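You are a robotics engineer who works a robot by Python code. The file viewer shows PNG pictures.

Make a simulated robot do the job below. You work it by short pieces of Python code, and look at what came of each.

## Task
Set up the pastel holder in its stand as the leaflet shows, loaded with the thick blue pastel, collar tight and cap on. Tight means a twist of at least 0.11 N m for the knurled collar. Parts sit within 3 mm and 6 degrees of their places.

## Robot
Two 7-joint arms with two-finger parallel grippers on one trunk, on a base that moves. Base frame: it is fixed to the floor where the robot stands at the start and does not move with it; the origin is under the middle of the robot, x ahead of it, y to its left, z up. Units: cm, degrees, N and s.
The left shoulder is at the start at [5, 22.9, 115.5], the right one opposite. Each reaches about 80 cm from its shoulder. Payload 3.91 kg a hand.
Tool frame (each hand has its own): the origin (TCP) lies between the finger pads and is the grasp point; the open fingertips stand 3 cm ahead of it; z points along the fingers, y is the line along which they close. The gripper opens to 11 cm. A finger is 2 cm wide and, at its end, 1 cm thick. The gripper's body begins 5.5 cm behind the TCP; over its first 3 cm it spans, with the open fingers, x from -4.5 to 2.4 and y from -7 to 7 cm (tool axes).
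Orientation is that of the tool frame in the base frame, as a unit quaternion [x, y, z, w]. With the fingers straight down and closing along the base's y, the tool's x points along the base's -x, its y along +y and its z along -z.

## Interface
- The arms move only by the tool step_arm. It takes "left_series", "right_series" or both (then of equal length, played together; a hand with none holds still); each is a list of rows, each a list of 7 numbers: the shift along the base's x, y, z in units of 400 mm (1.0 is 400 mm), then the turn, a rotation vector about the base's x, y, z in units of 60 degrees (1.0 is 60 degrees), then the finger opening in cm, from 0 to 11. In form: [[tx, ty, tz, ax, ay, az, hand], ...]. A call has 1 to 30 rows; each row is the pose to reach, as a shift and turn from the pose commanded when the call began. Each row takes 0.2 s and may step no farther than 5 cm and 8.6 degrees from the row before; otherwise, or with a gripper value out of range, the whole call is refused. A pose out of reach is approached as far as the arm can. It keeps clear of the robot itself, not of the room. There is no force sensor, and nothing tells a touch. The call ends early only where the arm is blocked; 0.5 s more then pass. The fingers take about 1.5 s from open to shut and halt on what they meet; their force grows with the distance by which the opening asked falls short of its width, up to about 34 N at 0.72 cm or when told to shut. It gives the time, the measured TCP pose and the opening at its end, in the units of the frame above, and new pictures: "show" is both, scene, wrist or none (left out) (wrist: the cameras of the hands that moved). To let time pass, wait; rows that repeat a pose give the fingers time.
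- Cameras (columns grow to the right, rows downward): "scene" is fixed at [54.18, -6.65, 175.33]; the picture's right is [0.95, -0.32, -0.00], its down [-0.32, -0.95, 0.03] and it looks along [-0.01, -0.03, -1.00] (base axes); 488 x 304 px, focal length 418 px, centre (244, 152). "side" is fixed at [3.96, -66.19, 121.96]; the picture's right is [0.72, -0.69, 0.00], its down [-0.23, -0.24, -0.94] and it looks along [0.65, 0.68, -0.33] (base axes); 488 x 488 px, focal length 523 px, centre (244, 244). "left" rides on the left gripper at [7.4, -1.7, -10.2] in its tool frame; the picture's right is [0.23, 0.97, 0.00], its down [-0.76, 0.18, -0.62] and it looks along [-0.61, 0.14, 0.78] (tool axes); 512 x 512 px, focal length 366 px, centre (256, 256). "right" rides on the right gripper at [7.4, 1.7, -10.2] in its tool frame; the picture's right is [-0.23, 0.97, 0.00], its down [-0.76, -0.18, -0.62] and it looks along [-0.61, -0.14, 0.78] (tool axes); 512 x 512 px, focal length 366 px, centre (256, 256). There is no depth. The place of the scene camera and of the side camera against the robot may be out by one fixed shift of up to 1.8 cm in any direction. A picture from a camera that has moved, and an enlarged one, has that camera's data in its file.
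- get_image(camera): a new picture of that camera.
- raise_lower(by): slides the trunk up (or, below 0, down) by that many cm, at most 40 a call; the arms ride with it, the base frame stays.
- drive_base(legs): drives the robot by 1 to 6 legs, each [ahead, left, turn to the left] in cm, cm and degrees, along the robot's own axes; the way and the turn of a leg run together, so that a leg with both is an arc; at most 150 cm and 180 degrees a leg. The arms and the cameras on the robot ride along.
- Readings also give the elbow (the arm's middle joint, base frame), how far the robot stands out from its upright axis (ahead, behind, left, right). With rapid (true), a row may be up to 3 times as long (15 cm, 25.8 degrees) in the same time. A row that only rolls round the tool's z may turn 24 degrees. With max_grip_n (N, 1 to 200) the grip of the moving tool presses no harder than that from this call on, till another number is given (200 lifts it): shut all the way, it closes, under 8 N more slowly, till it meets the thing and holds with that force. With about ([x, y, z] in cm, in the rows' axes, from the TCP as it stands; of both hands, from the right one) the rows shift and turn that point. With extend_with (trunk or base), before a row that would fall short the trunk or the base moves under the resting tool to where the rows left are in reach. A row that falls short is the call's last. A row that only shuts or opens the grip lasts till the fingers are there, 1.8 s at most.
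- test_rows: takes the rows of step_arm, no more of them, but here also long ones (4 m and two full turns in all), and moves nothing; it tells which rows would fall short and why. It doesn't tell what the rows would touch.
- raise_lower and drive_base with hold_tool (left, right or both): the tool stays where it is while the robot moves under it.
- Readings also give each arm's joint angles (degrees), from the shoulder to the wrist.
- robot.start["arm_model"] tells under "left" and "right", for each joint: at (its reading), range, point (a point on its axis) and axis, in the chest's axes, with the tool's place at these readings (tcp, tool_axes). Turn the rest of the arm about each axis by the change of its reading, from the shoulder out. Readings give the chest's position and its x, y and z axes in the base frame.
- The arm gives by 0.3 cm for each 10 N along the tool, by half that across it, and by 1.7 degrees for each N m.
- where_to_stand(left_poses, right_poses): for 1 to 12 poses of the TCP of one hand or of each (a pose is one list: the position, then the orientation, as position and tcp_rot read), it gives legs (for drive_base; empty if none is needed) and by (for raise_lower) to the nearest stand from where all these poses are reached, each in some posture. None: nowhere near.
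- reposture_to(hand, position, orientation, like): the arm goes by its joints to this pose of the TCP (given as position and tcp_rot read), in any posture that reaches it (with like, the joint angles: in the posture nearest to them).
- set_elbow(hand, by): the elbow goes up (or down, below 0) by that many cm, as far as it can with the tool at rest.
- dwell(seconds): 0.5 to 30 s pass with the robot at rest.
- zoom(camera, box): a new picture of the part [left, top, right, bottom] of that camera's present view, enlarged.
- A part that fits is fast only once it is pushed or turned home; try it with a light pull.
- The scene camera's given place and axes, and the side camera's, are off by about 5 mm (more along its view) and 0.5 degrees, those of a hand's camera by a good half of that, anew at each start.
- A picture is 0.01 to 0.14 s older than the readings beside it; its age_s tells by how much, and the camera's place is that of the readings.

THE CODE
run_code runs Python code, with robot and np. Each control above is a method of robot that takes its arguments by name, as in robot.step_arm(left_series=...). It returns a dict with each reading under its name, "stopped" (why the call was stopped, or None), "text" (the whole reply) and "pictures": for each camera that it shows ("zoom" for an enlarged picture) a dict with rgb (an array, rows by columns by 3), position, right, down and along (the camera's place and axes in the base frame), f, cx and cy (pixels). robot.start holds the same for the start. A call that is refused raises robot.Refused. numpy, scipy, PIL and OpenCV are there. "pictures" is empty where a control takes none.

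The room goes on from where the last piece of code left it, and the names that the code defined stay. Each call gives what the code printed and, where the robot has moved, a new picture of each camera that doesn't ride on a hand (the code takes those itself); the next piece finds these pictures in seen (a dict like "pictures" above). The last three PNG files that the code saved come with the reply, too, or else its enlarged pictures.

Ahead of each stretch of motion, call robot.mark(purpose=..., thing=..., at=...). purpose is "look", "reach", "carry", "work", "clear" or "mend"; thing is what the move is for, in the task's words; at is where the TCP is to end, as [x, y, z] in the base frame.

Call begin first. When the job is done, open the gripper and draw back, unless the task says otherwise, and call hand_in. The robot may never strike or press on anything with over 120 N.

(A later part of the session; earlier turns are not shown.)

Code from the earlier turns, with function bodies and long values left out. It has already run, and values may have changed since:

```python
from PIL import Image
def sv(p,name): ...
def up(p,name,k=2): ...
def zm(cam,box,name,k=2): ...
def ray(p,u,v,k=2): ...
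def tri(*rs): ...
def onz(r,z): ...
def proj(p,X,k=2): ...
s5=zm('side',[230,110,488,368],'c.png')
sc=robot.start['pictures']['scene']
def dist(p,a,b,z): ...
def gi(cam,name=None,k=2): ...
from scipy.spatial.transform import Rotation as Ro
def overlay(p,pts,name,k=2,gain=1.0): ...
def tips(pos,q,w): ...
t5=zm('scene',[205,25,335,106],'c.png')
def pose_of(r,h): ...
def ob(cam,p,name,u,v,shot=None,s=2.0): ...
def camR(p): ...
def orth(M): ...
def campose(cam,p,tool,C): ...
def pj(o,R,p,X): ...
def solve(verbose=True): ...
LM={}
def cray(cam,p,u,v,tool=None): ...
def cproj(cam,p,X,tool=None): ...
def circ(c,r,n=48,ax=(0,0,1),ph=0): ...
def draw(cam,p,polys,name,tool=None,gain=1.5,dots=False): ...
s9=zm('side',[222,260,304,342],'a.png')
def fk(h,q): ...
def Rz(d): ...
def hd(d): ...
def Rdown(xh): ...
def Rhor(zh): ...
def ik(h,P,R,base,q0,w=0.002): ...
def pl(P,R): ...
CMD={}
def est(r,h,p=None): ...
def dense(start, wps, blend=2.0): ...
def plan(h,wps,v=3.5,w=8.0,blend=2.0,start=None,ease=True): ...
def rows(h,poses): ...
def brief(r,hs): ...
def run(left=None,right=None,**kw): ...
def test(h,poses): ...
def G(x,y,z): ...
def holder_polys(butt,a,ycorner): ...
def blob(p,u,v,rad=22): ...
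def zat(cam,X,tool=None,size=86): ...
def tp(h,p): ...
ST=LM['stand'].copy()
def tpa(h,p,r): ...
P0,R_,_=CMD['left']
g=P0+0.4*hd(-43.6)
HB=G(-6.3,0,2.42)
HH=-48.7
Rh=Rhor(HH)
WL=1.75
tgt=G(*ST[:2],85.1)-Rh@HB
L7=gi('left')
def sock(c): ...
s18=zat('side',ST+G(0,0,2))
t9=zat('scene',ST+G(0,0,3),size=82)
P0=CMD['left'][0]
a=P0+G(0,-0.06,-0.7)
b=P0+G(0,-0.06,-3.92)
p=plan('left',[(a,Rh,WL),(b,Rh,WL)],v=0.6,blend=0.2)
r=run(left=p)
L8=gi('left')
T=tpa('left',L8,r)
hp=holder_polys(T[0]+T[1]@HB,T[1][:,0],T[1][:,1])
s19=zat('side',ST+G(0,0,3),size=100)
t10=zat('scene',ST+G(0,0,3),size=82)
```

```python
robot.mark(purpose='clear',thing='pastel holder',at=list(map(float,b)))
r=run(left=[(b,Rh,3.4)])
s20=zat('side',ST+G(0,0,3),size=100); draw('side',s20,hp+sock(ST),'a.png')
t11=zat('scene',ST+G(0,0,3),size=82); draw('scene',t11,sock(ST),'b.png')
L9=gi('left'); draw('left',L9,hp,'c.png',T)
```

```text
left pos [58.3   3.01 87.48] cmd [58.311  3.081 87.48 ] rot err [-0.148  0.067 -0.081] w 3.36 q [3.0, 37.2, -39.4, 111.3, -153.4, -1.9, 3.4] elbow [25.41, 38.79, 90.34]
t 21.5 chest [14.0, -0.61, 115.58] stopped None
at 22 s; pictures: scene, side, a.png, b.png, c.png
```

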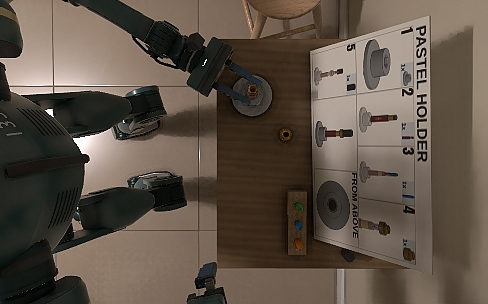

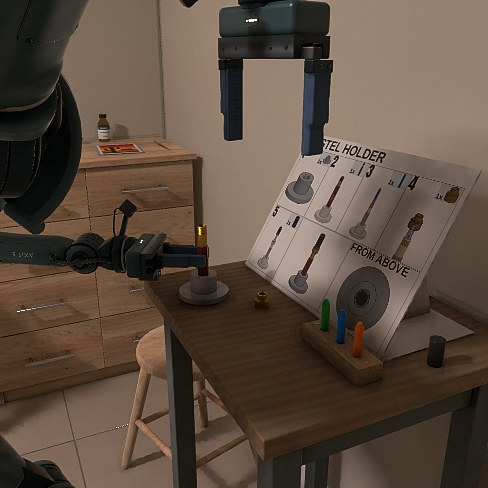

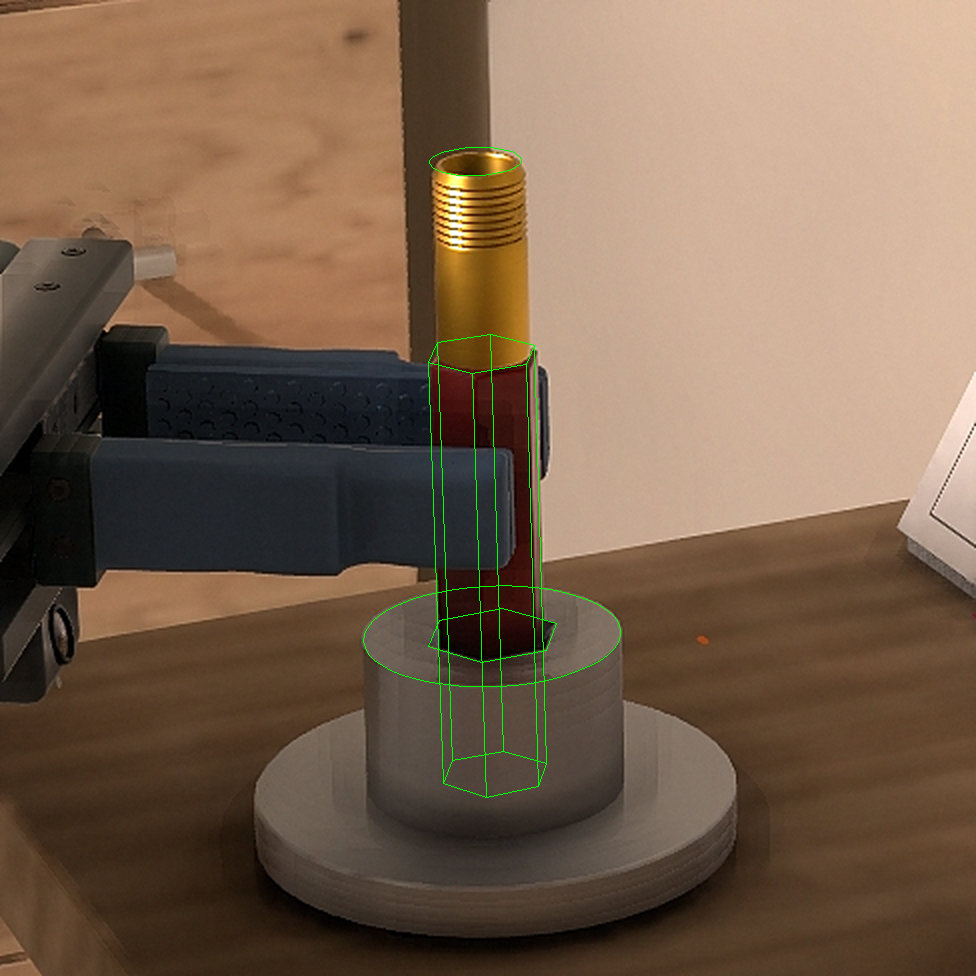

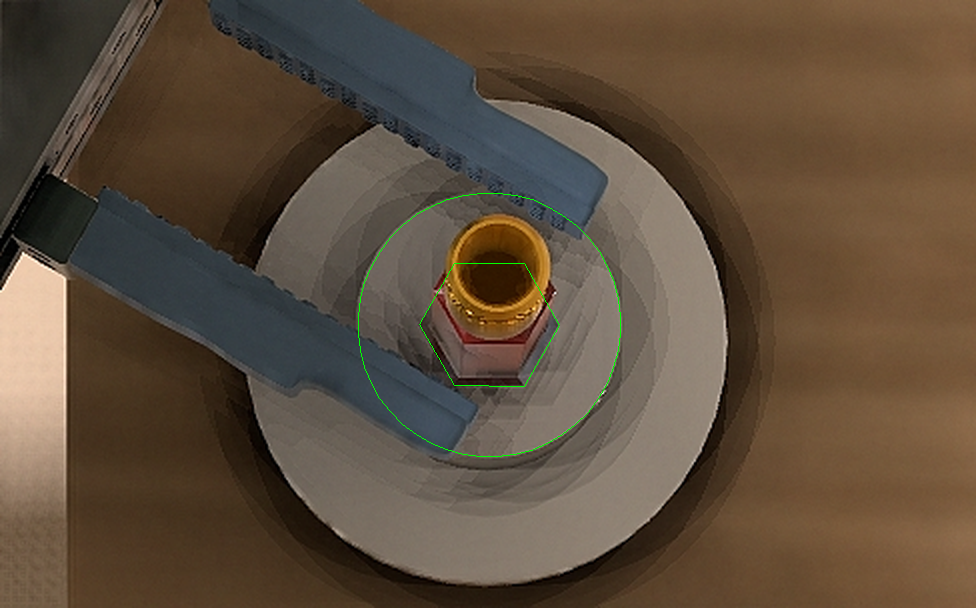

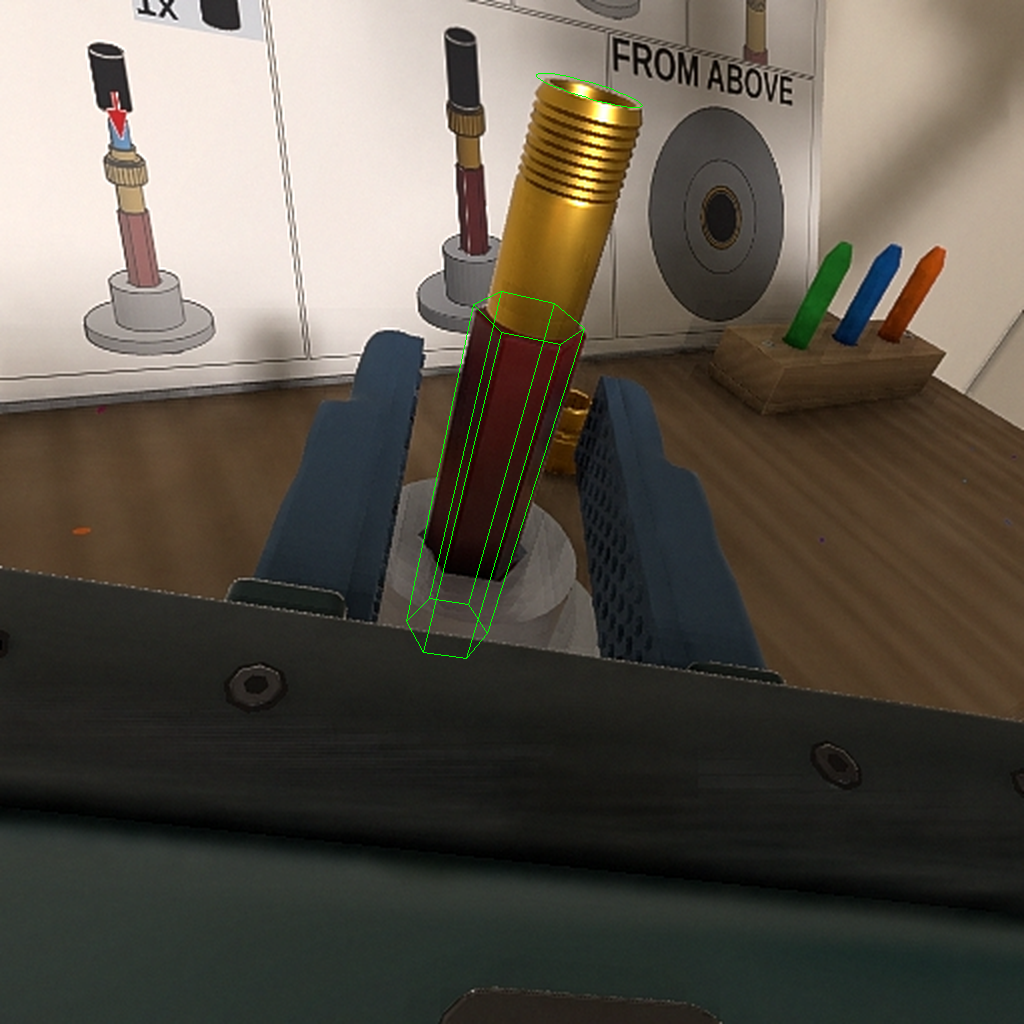

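```python
import cv2
TLc,_=tri(cray('scene',sc,860,30),cray('side',s5,304,86)); TRc,_=tri(cray('scene',sc,864,548),cray('side',s5,951,227))
BLc=tri(cray('scene',t5,790,196),cray('side',s9,273,38))[0]; print(TLc,TRc,BLc)
eu=TRc-TLc; Wl=np.linalg.norm(eu); eu/=Wl; ev=BLc-TLc; ev-=eu*(ev@eu); Hl=np.linalg.norm(ev); ev/=Hl; print(Wl,Hl)
def rect(cam,p,u0,u1,v0,v1,s=70,tool=None,gain=1.4):
    src=np.float32([cproj(cam,p,TLc+eu*u+ev*v,tool)/2-.5 for u,v in[(u0,v0),(u1,v0),(u1,v1),(u0,v1)]])
    w,h=int((u1-u0)*s),int((v1-v0)*s); M=cv2.getPerspectiveTransform(src,np.float32([[0,0],[w,0],[w,h],[0,h]]))
    return np.clip(cv2.warpPerspective(np.asarray(p['rgb']),M,(w,h),flags=cv2.INTER_CUBIC).astype(float)*gain,0,255).astype(np.uint8)
z1=zat('side',TLc+eu*21+ev*23,size=90); z2=zat('side',TLc+eu*7+ev*23,size=90); z3=zat('side',TLc+eu*26+ev*10,size=90); z4=zat('side',TLc+eu*36+ev*10,size=100)
im=np.hstack([rect('side',z2,4,11,16.2,29.4),rect('side',z1,17.5,24.5,16.2,29.4)]); Image.fromarray(im).save('a.png')
im=np.hstack([rect('side',z3,22.5,29.5,3.2,16.4),rect('side',z4,32.5,39.5,3.2,16.4)]); Image.fromarray(im).save('b.png')
HT,_=tri(cray('side',s20,478,163),cray('scene',t11,498,263)); print('holder top',HT,_)
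```

```text
[ 89.96    2.134 106.339] [ 77.334 -38.134 106.439] [75.514  6.613 80.249]
42.200880211238314 30.157303565587256
holder top [59.889  1.351 93.257] [0.03, 0.03]
at 22 s; pictures: a.png, b.png
```

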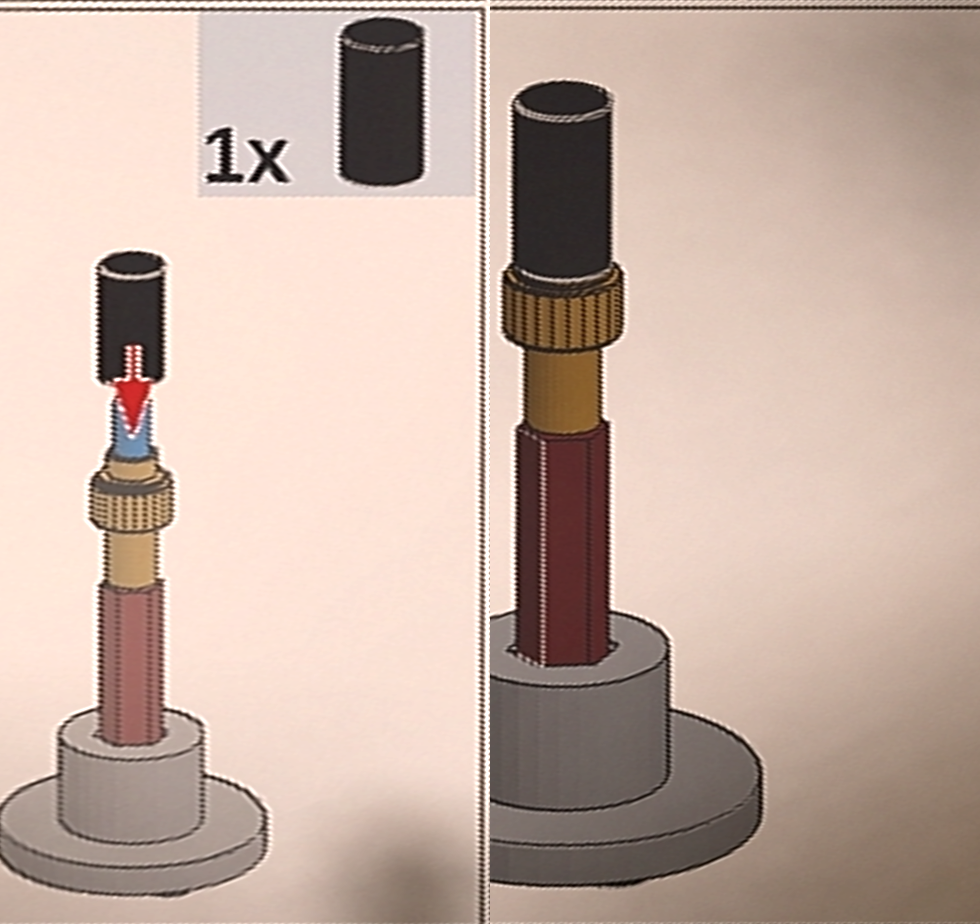

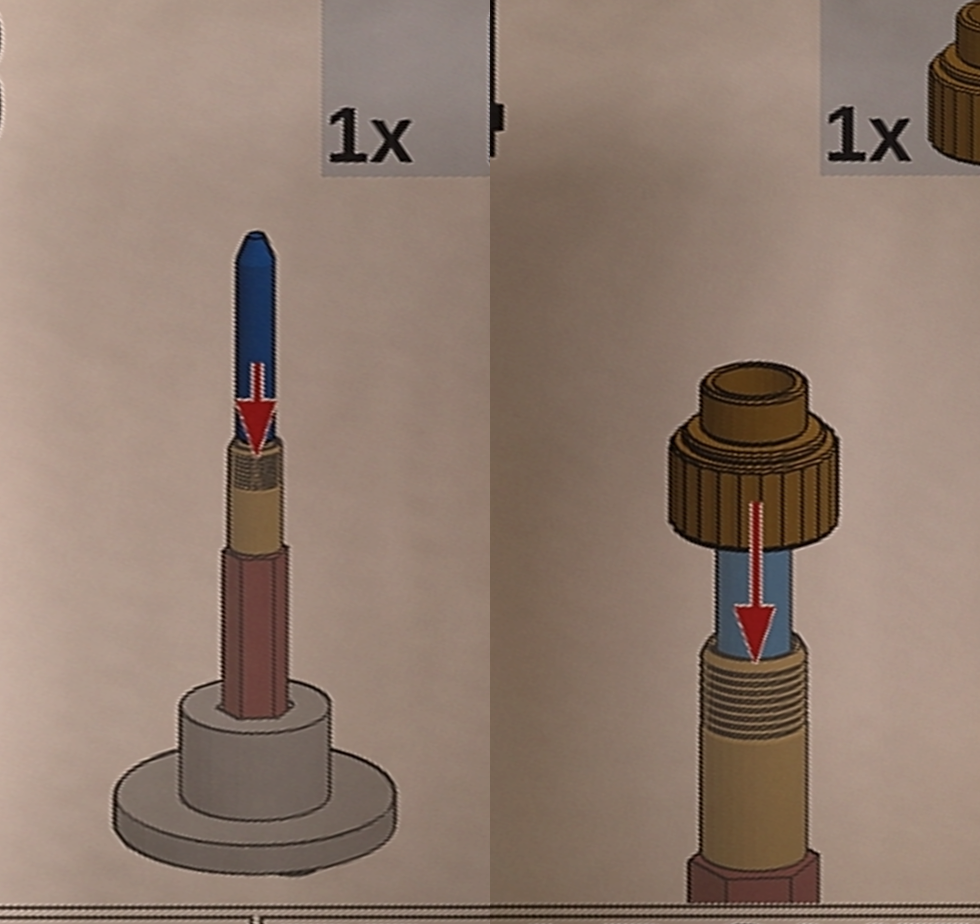

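```python
base=(14.0,-0.6,-5.0,115.58); B0=LM['blue'].copy()
nL=np.cross(eu,ev); nL*=np.sign(-nL[0]); print(nL)
def world(h,q):
    p,R,pts=fk(h,q); B=Rz(base[2]); o=G(base[0],base[1],base[3]); return B@p+o,B@R,[B@x+o for x in pts]
HANDPTS=[G(x,y,z) for x in(-4.5,2.4) for y in(-7,7) for z in(-5.5,-12)]+[G(0,y,3) for y in(-6.5,6.5)]+[G(10,1.7,-10.2)]
q0=np.array(r['right_joint angles'])
Pp=G(B0[0],B0[1],97)
q1,e,el=ik('right',Pp,Rdown(200),base,np.array([105,50,-105,100,-85,80,-150.])); print(q1,e,el)
for t in np.linspace(0,1,11):
    P,R,pts=world('right',q0+(q1-q0)*t); hpnt=[P+R@x for x in HANDPTS]
    print(round(t,1),P,R[:,2],'leaflet gap',round(min((x-TLc)@nL for x in hpnt),1),'zmin',round(min(x[2] for x in hpnt),1),'elbow',pts[3])
test('right',[(Pp,Rdown(200),3.2),(G(*ST[:2],102),Rdown(205),3.2)])
```

```text
[-0.825  0.26   0.502]
[  98.941   47.992 -101.468   96.44   -84.587   84.583 -157.397] 0.003748850074878698 [ 37.003 -47.411 118.644]
0.0 [ 43.916 -29.571 115.439] [ 0.001  0.    -1.   ] leaflet gap 31.6 zmin 112.4 elbow [ 19.767 -47.483 135.555]
0.1 [ 44.414 -35.082 115.385] [ 0.079  0.087 -0.993] leaflet gap 30.0 zmin 111.7 elbow [ 16.04  -50.047 132.254]
0.2 [ 44.615 -39.359 113.794] [ 0.137  0.18  -0.974] leaflet gap 28.0 zmin 109.5 elbow [ 13.749 -52.122 128.048]
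0.3 [ 45.204 -41.895 110.952] [ 0.172  0.273 -0.947] leaflet gap 25.4 zmin 106.1 elbow [ 13.12  -53.651 123.464]
0.4 [ 46.549 -42.466 107.463] [ 0.176  0.358 -0.917] leaflet gap 22.2 zmin 102.1 elbow [ 14.181 -54.593 119.079]
0.5 [ 48.63  -41.18  103.998] [ 0.151  0.422 -0.894] leaflet gap 18.8 zmin 98.4 elbow [ 16.76  -54.917 115.442]
0.6 [ 51.131 -38.472 101.053] [ 0.102  0.45  -0.887] leaflet gap 15.1 zmin 95.4 elbow [ 20.507 -54.61  113.009]
0.7 [ 53.662 -35.044  98.852] [ 0.043  0.429 -0.902] leaflet gap 12.1 zmin 93.3 elbow [ 24.941 -53.677 112.081]
0.8 [ 55.989 -31.74   97.407] [-0.007  0.347 -0.938] leaflet gap 9.9 zmin 92.3 elbow [ 29.519 -52.139 112.782]
0.9 [ 58.141 -29.394  96.719] [-0.026  0.202 -0.979] leaflet gap 8.5 zmin 92.5 elbow [ 33.699 -50.033 115.046]
1.0 [ 60.349 -28.651  97.   ] [ 0. -0. -1.] leaflet gap 6.8 zmin 94.0 elbow [ 37.003 -47.411 118.644]
right hand would fall short: row 2 (row 2: joint 1, 2 at its end (1 is at the shoulder); short by 21.8 cm and 4.0 degrees; another posture of the arm reaches the last pose; with extend_with the robot looks for a place from which the rows are in reach)
at 22 s; pictures: scene, side
```

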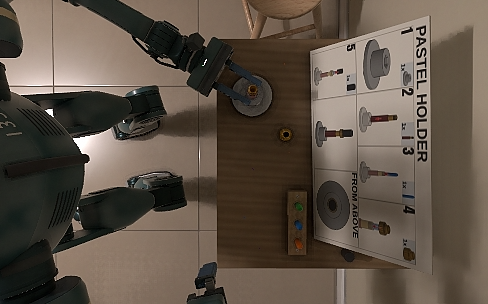

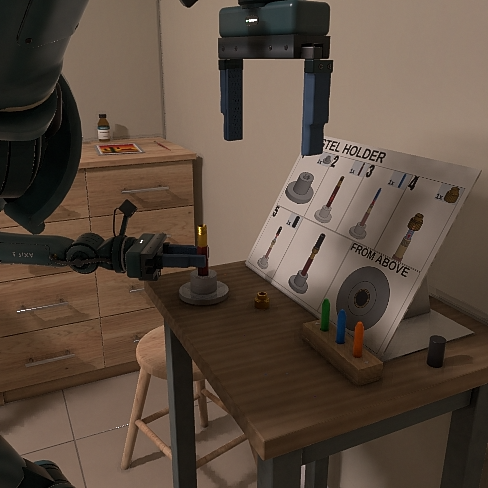

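```python
Pp=G(B0[0]-0.5,B0[1]+0.1,98.5); RP=Rdown(200)
q1,e,el=ik('right',Pp,RP,base,q1); print(q1)
robot.mark(purpose='reach',thing='thick blue pastel',at=[float(B0[0]),float(B0[1]),87.9])
r=robot.reposture_to(hand='right',position=list(map(float,Pp)),orientation=list(map(float,Ro.from_matrix(RP).as_quat())),like=list(map(float,q1)))
CMD['right']=[Pp,RP,11.0]; brief(r,['left','right'])
R2=gi('right'); T=tpa('right',R2,r); print(tp('right',R2)[0])
draw('right',R2,[[LM[n]] for n in LM],'a.png',T)
```

```text
[ 100.082   48.653 -100.192   97.683  -83.759   86.562 -156.739]
left pos [58.3   3.03 87.47] cmd [58.311  3.081 87.48 ] rot err [-0.148  0.067 -0.081] w 3.36 q [2.7, 36.9, -39.2, 110.7, -163.2, -2.3, 12.9] elbow [25.51, 39.03, 90.19]
right pos [ 59.86 -28.62  98.49] cmd [ 59.851 -28.553  98.5  ] rot err [ 0.226  0.04  -0.077] w 10.98 q [96.1, 48.9, -95.3, 97.4, -86.0, 88.6, -156.7] elbow [36.96, -47.64, 118.04]
t 25.9 chest [13.86, -0.64, 115.86] stopped None
[ 60.042 -28.516  98.557]
at 26 s; pictures: scene, side, a.png
```

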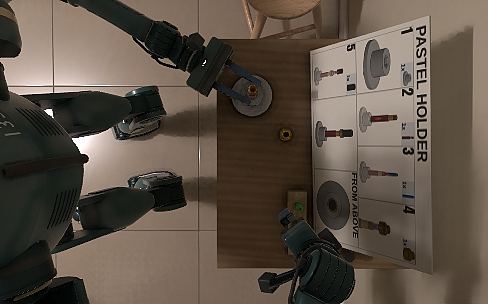

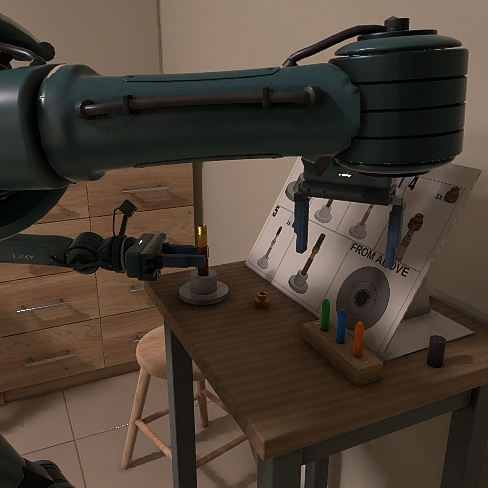

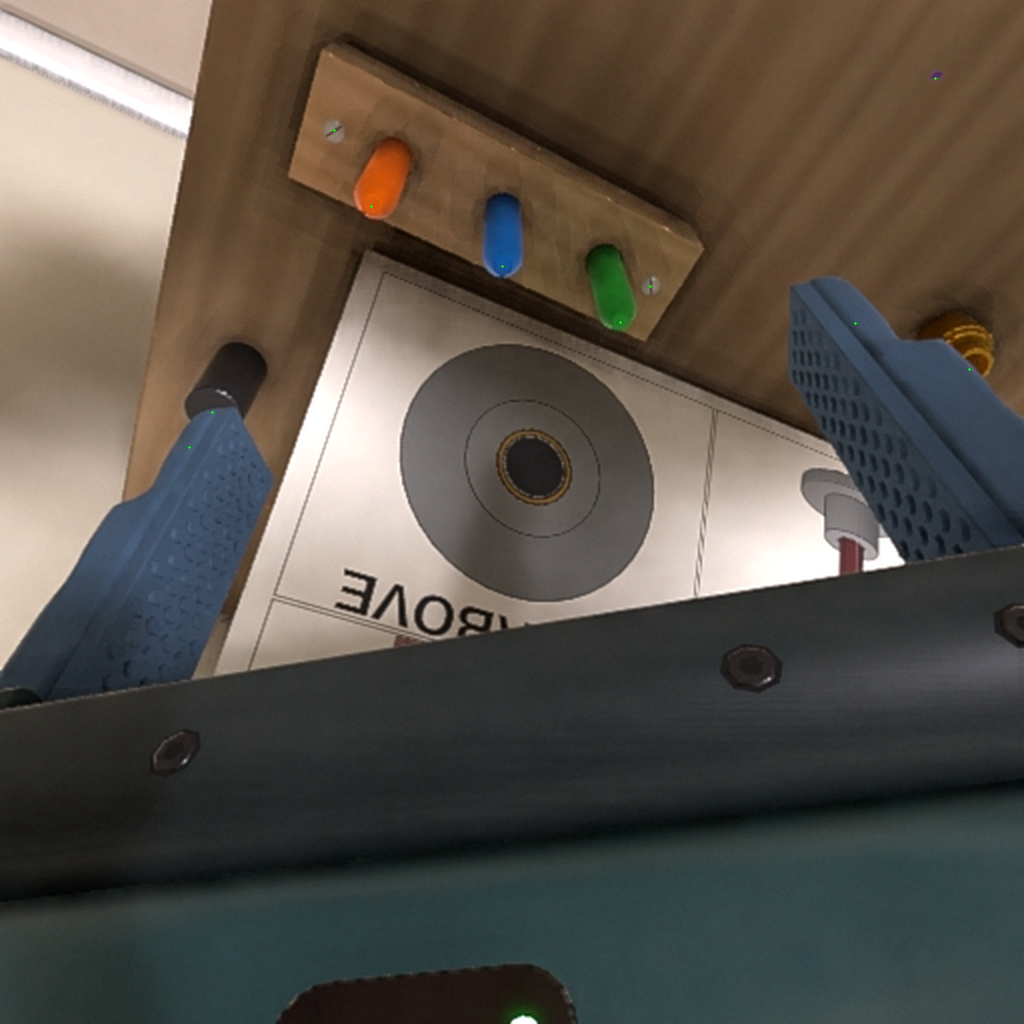

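```python
gp=G(60.27,-28.64,87.9)
p=plan('right',[(gp+G(0,0,4),RP,3.2),(gp,RP,3.2)],v=2.2,blend=1.0); p=[(P,R,3.2) for P,R,w in p]
r=run(right=p)
R3=gi('right'); T=tpa('right',R3,r); print(tp('right',R3)[0])
def cylp(c,rad,z0,z1): return [circ(G(c[0],c[1],z),rad) for z in(z0,z1)]
r5=zm('right',[170,110,350,290],'a.png')
draw('right',r5,cylp(B0,.6,82.5,86.65)+[circ(B0,.3)],'a.png',T,dots=True)
s21=zat('side',B0-G(0,0,2),size=90); draw('side',s21,[[X] for X in tips(T[0],Ro.from_matrix(T[1]).as_quat(),3.34)],'b.png',gain=2.2)
```

```text
right pos [ 60.24 -28.74  87.98] cmd [ 60.27 -28.64  87.9 ] rot err [0.113 0.02  0.036] w 3.25 q [85.0, 47.1, -99.1, 93.9, -94.2, 77.5, -157.4] elbow [37.27, -47.05, 113.71]
t 27.7 chest [13.86, -0.64, 115.86] stopped None
[ 60.371 -28.596  88.082]
at 28 s; pictures: scene, side, a.png, b.png
```

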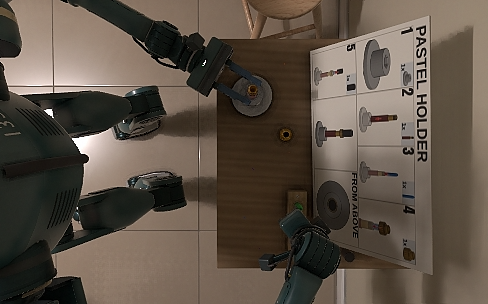

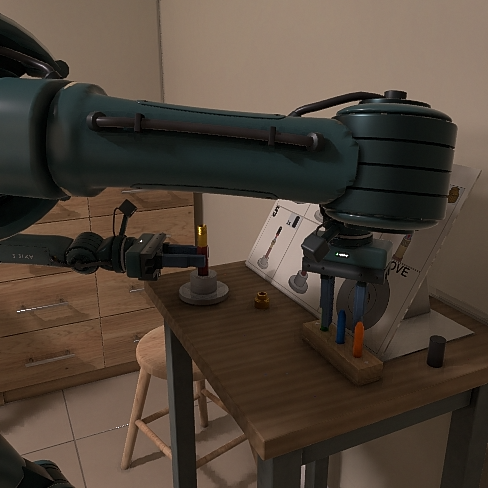

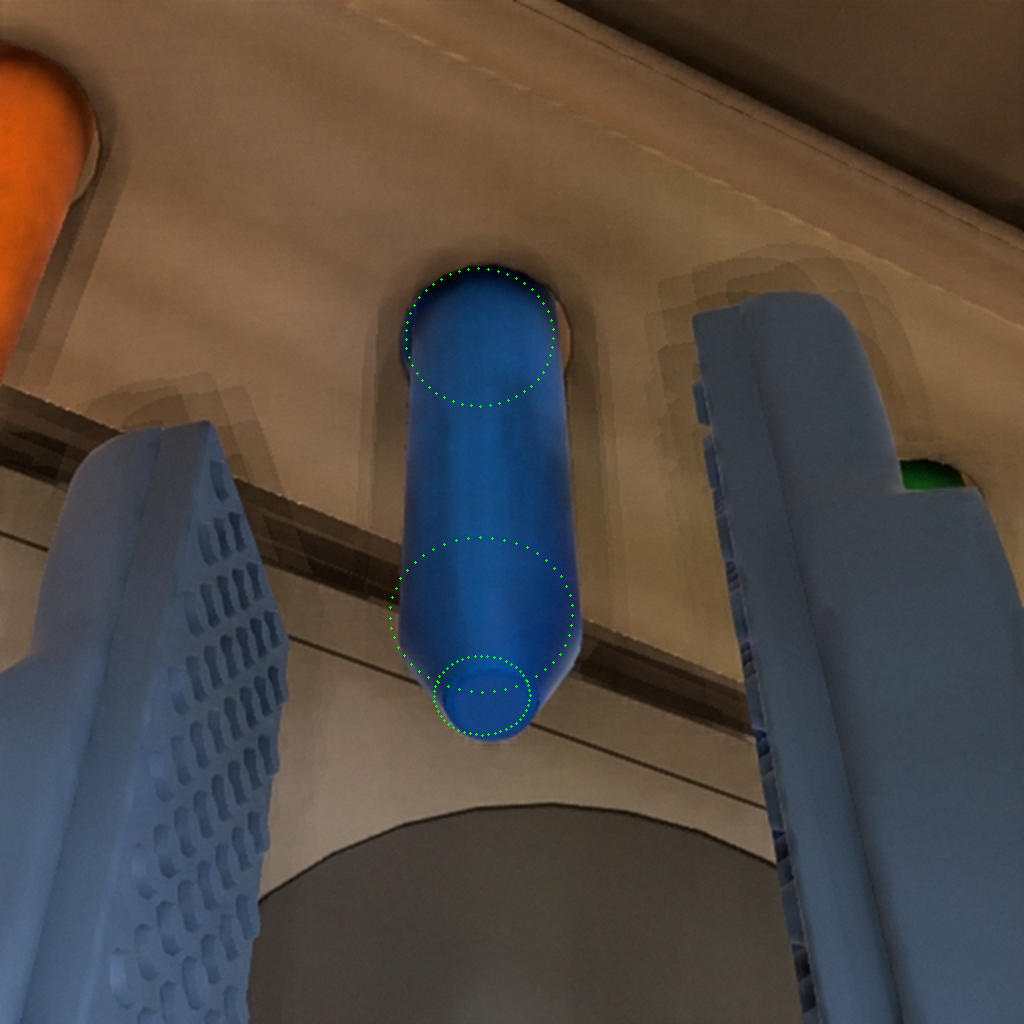

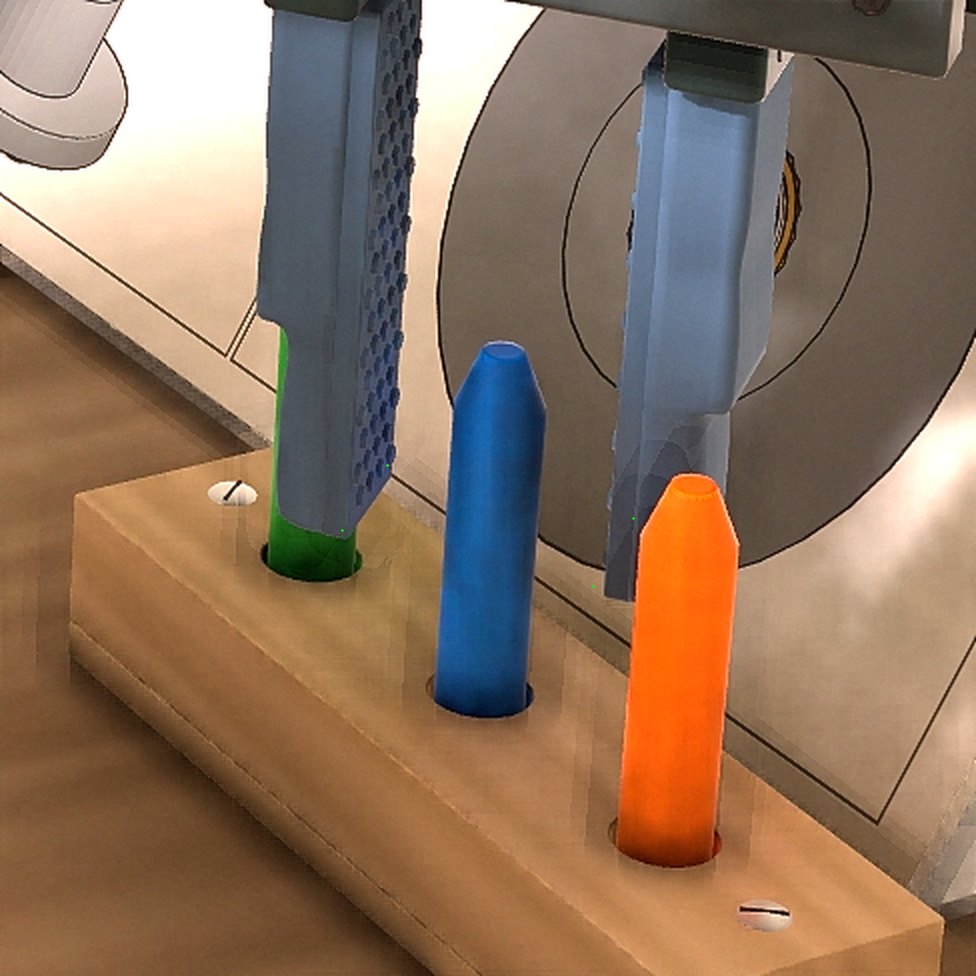

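```python
WR=0.98
r=run(right=[(gp,RP,1.8),(gp,RP,WR),(gp,RP,WR)])
R4=gi('right'); T=tpa('right',R4,r); print(tp('right',R4)[0])
r6=zm('right',[170,110,350,290],'a.png')
draw('right',r6,[circ(T[0]+T[1]@G(0,0,z),rad,ax=T[1][:,2]) for z,rad in((5.4,.6),(1.25,.6),(.35,.3))],'a.png',T,dots=True)
```

```text
right pos [ 60.25 -28.74  87.98] cmd [ 60.27 -28.64  87.9 ] rot err [0.113 0.02  0.036] w 1.1 q [85.0, 47.1, -99.1, 93.9, -94.2, 77.5, -157.4] elbow [37.27, -47.05, 113.71]
t 28.6 chest [13.87, -0.65, 115.86] stopped None
[ 60.384 -28.605  88.084]
at 29 s; pictures: scene, side, a.png
```

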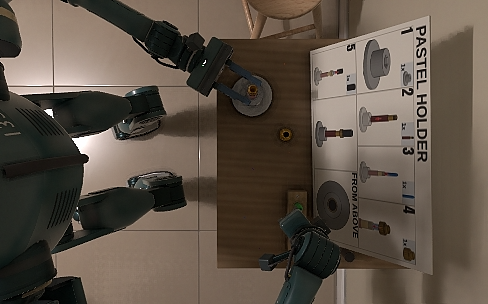

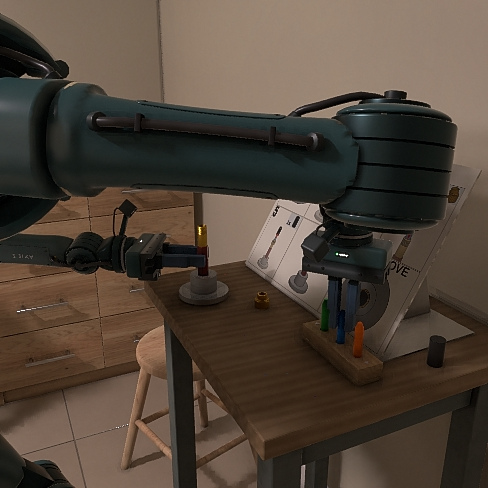

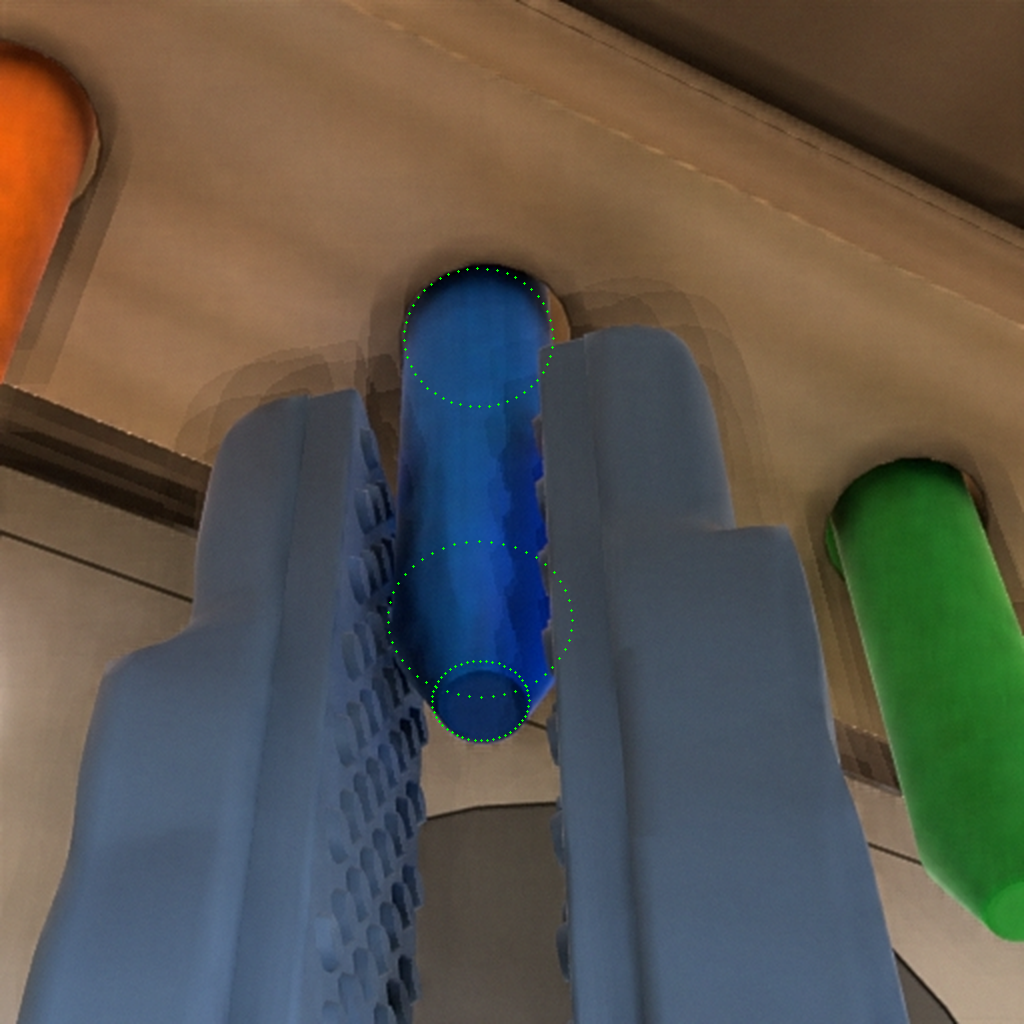

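```python
HT=G(59.89,1.35,93.26)
ap=G(HT[0]-0.08,HT[1],101.35)
p=[(gp+G(0,0,z),RP,WR) for z in(0.5,1.4,2.6)]
p+=plan('right',[(gp+G(0,0,10.5),RP,WR),(ap+G(0,-4,2.0),RP,WR),(ap+G(0,0,1.5),RP,WR),(ap,RP,WR)],v=3.3,blend=1.5,start=list(p[-1]))
print(len(p),[x[0] for x in p]); test('right',p)
robot.mark(purpose='carry',thing='thick blue pastel',at=[float(ap[0]),float(ap[1]),97.3])
r=run(right=p)
R5=gi('right'); T=tpa('right',R5,r); print(tp('right',R5)[0])
r7=zm('right',[190,90,330,230],'a.png')
pp=[circ(T[0]+T[1]@G(0,0,7.4),.6,ax=T[1][:,2]),circ(HT,.82),circ(HT,.65)]
draw('right',r7,pp,'a.png',T,dots=True)
s22=zat('side',HT+G(0,0,1.5),size=82); draw('side',s22,pp,'b.png',dots=True)
TLf=(CMD['left'][0]+G(0,0.05,0),Rh)
l7=zm('left',[240,0,350,110],'c.png'); draw('left',l7,pp,'c.png',TLf,dots=True)
```

```text
17 [array([ 60.27, -28.64,  88.4 ]), array([ 60.27, -28.64,  89.3 ]), array([ 60.27, -28.64,  90.5 ]), array([ 60.27 , -28.64 ,  92.072]), array([ 60.27 , -28.64 ,  95.217]), array([ 60.261, -28.127,  98.224]), array([ 60.208, -25.135,  99.068]), array([ 60.153, -22.046,  99.656]), array([ 60.099, -18.958, 100.244]), array([ 60.044, -15.869, 100.832]), array([ 59.989, -12.78 , 101.421]), array([ 59.935,  -9.692, 102.009]), array([ 59.88 ,  -6.603, 102.597]), array([ 59.827,  -3.511, 103.163]), array([ 59.81 ,  -0.378, 103.066]), array([ 59.81 ,   1.284, 102.279]), array([ 59.81,   1.35, 101.35])]
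every row is in reach
right pos [ 59.97   1.34 101.37] cmd [ 59.81   1.35 101.35] rot err [0.093 0.133 0.036] w 1.1 q [97.6, 2.9, -91.6, 77.7, -82.2, 90.4, -130.2] elbow [47.63, -25.99, 120.0]
t 32.4 chest [13.87, -0.64, 115.81] stopped None
[ 59.883   1.356 101.414]
at 32 s; pictures: scene, side, a.png, b.png, c.png
```

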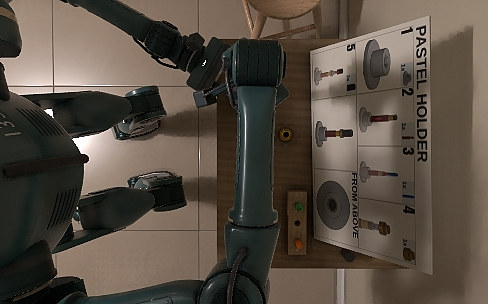

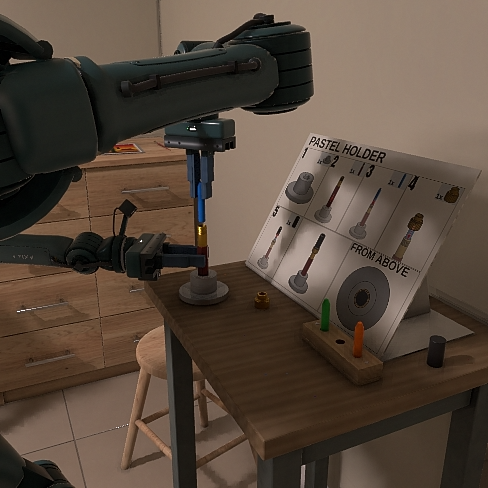

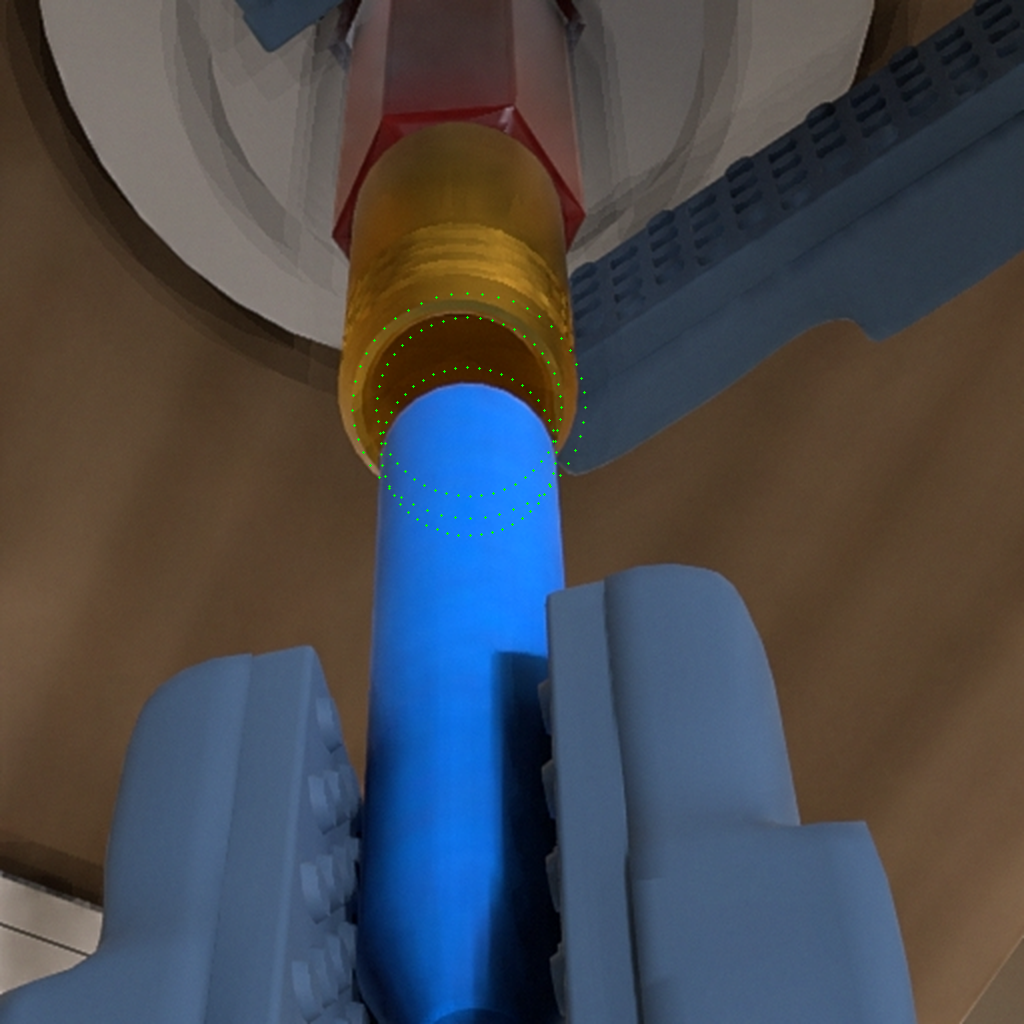

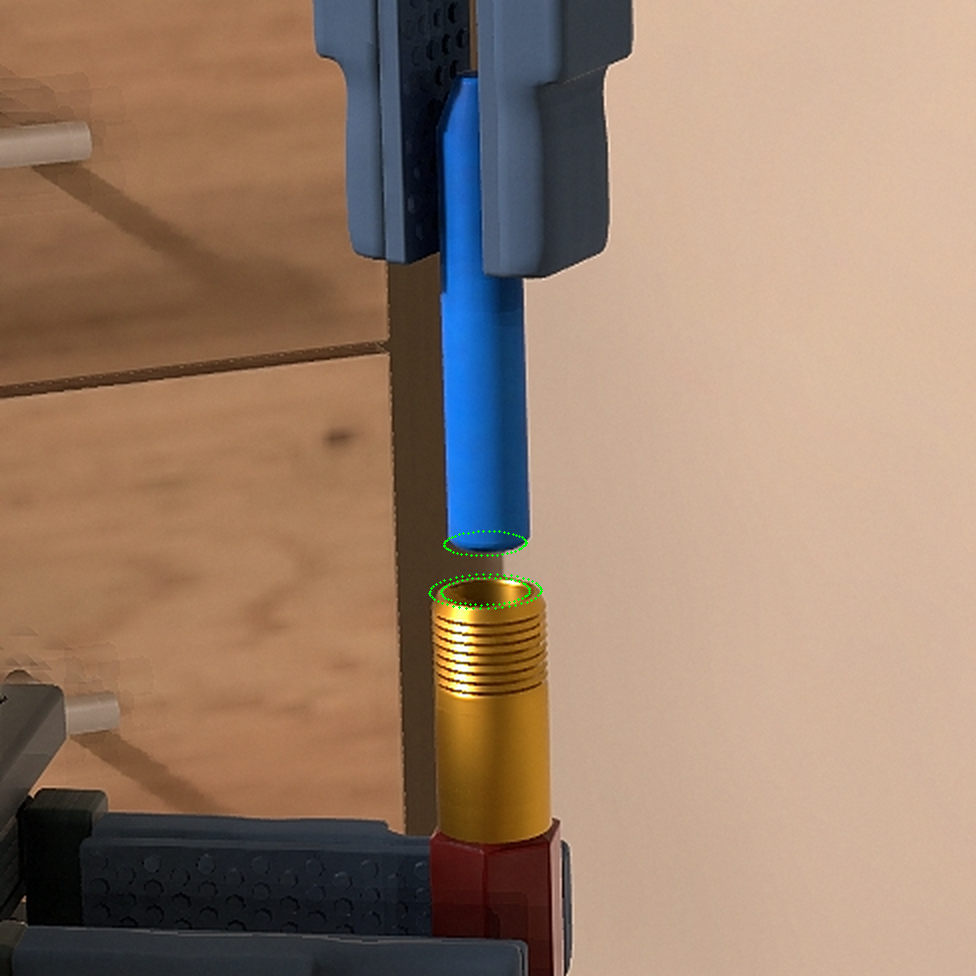

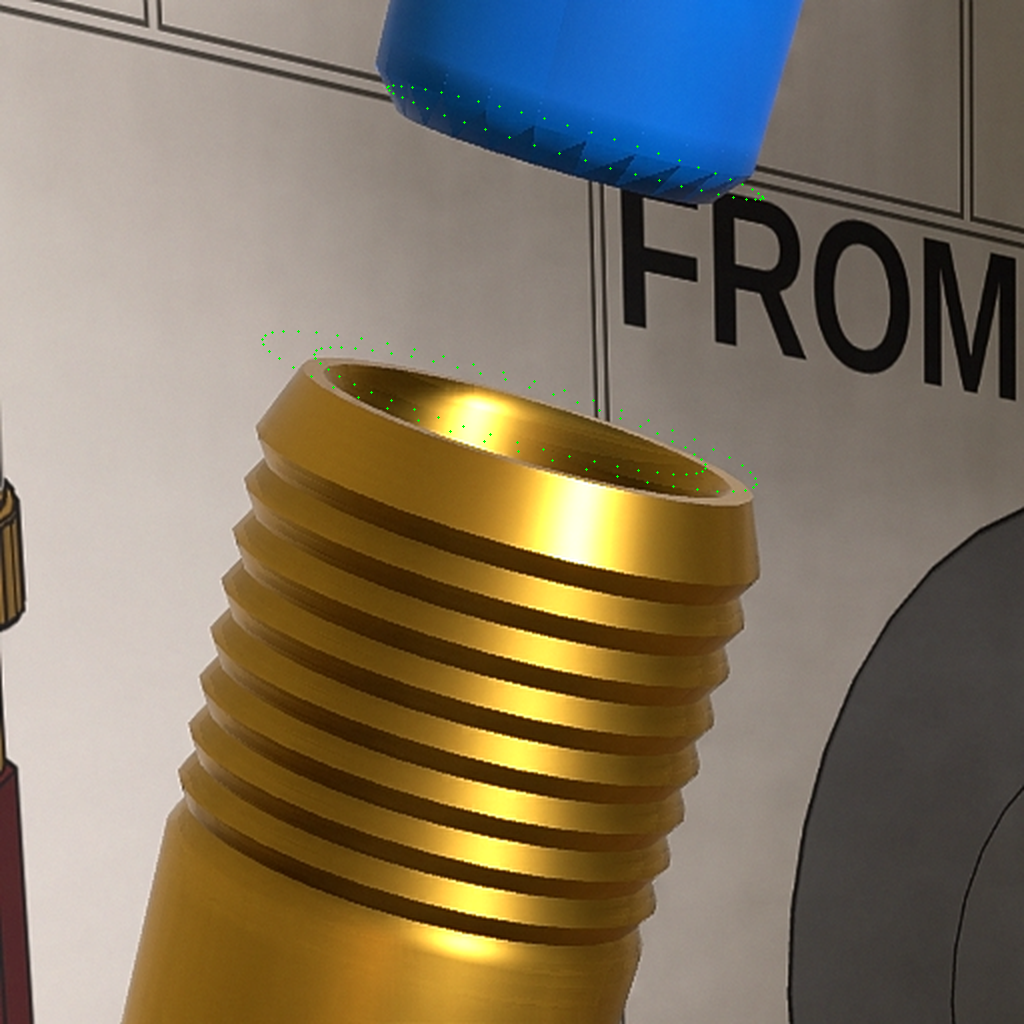

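```python
def lateral(rA,zA,rB):
    pass
def hsolve(obs,z):
    # xy from the vertical planes of several rays
    A=[];bb=[]
    for o,d in obs:
        n=np.array([-d[1],d[0]]); n/=np.linalg.norm(n); A.append(n); bb.append(n@o[:2])
    x=np.linalg.lstsq(np.array(A),np.array(bb),rcond=None)[0]
    zs=[o[2]+d[2]*((x-o[:2])@d[:2])/(d[:2]@d[:2]) for o,d in obs]
    return x,np.array(zs)
hA=hsolve([cray('side',s22,489.5,540),cray('left',l7,566.5,121,TLf)],0)
hB=hsolve([cray('side',s22,489.3,603),cray('left',l7,508,507,TLf)],0)
hB2=hsolve([cray('side',s22,488.8,592),cray('left',l7,530,430,TLf)],0)
print(hA,hB,hB2,hB2[0]-hA[0])
print(onz(cray('right',r7,468,462,T),94.05),onz(cray('right',r7,459,405,T),93.2))
```

```text
(array([59.976,  1.333]), array([94.037, 94.034])) (array([59.869,  1.251]), array([93.108, 92.984])) (array([59.865,  1.25 ]), array([93.279, 93.212])) [-0.111 -0.082]
[59.947  1.348 94.05 ] [59.893  1.279 93.2  ]
at 32 s; pictures: none, as the robot has not moved
```

```python
a=ap+G(-0.10,-0.08,0)
p=[(a+G(0,0,-z),RP,WR) for z in(0.15,0.35,0.6,0.9,1.3,1.8,2.4,3.0,3.5,3.85,4.0)]
r=run(right=p)
R6=gi('right'); T=tpa('right',R6,r); print(tp('right',R6)[0])
r8=zm('right',[190,90,330,230],'a.png')
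s23=zat('side',HT+G(0,0,1.5),size=82)
pp=[circ(T[0]+T[1]@G(0,0,.35),.3,ax=T[1][:,2]),circ(HT,.82)]
draw('side',s23,pp,'b.png',dots=True)
l8=zm('left',[240,0,350,110],'c.png')
Image.fromarray(np.clip(np.asarray(t11['rgb'])[95:175,210:290].astype(float)*2,0,255).astype(np.uint8)).resize((800,800),Image.LANCZOS).save('c.png')
```

```text
right pos [59.75  1.31 97.34] cmd [59.71  1.27 97.35] rot err [0.113 0.02  0.036] w 1.1 q [94.0, 3.3, -94.2, 78.8, -85.2, 86.8, -129.8] elbow [47.66, -26.25, 117.66]
t 34.9 chest [13.87, -0.64, 115.81] stopped None
[59.796  1.251 97.533]
at 35 s; pictures: scene, side, a.png, b.png, c.png
```

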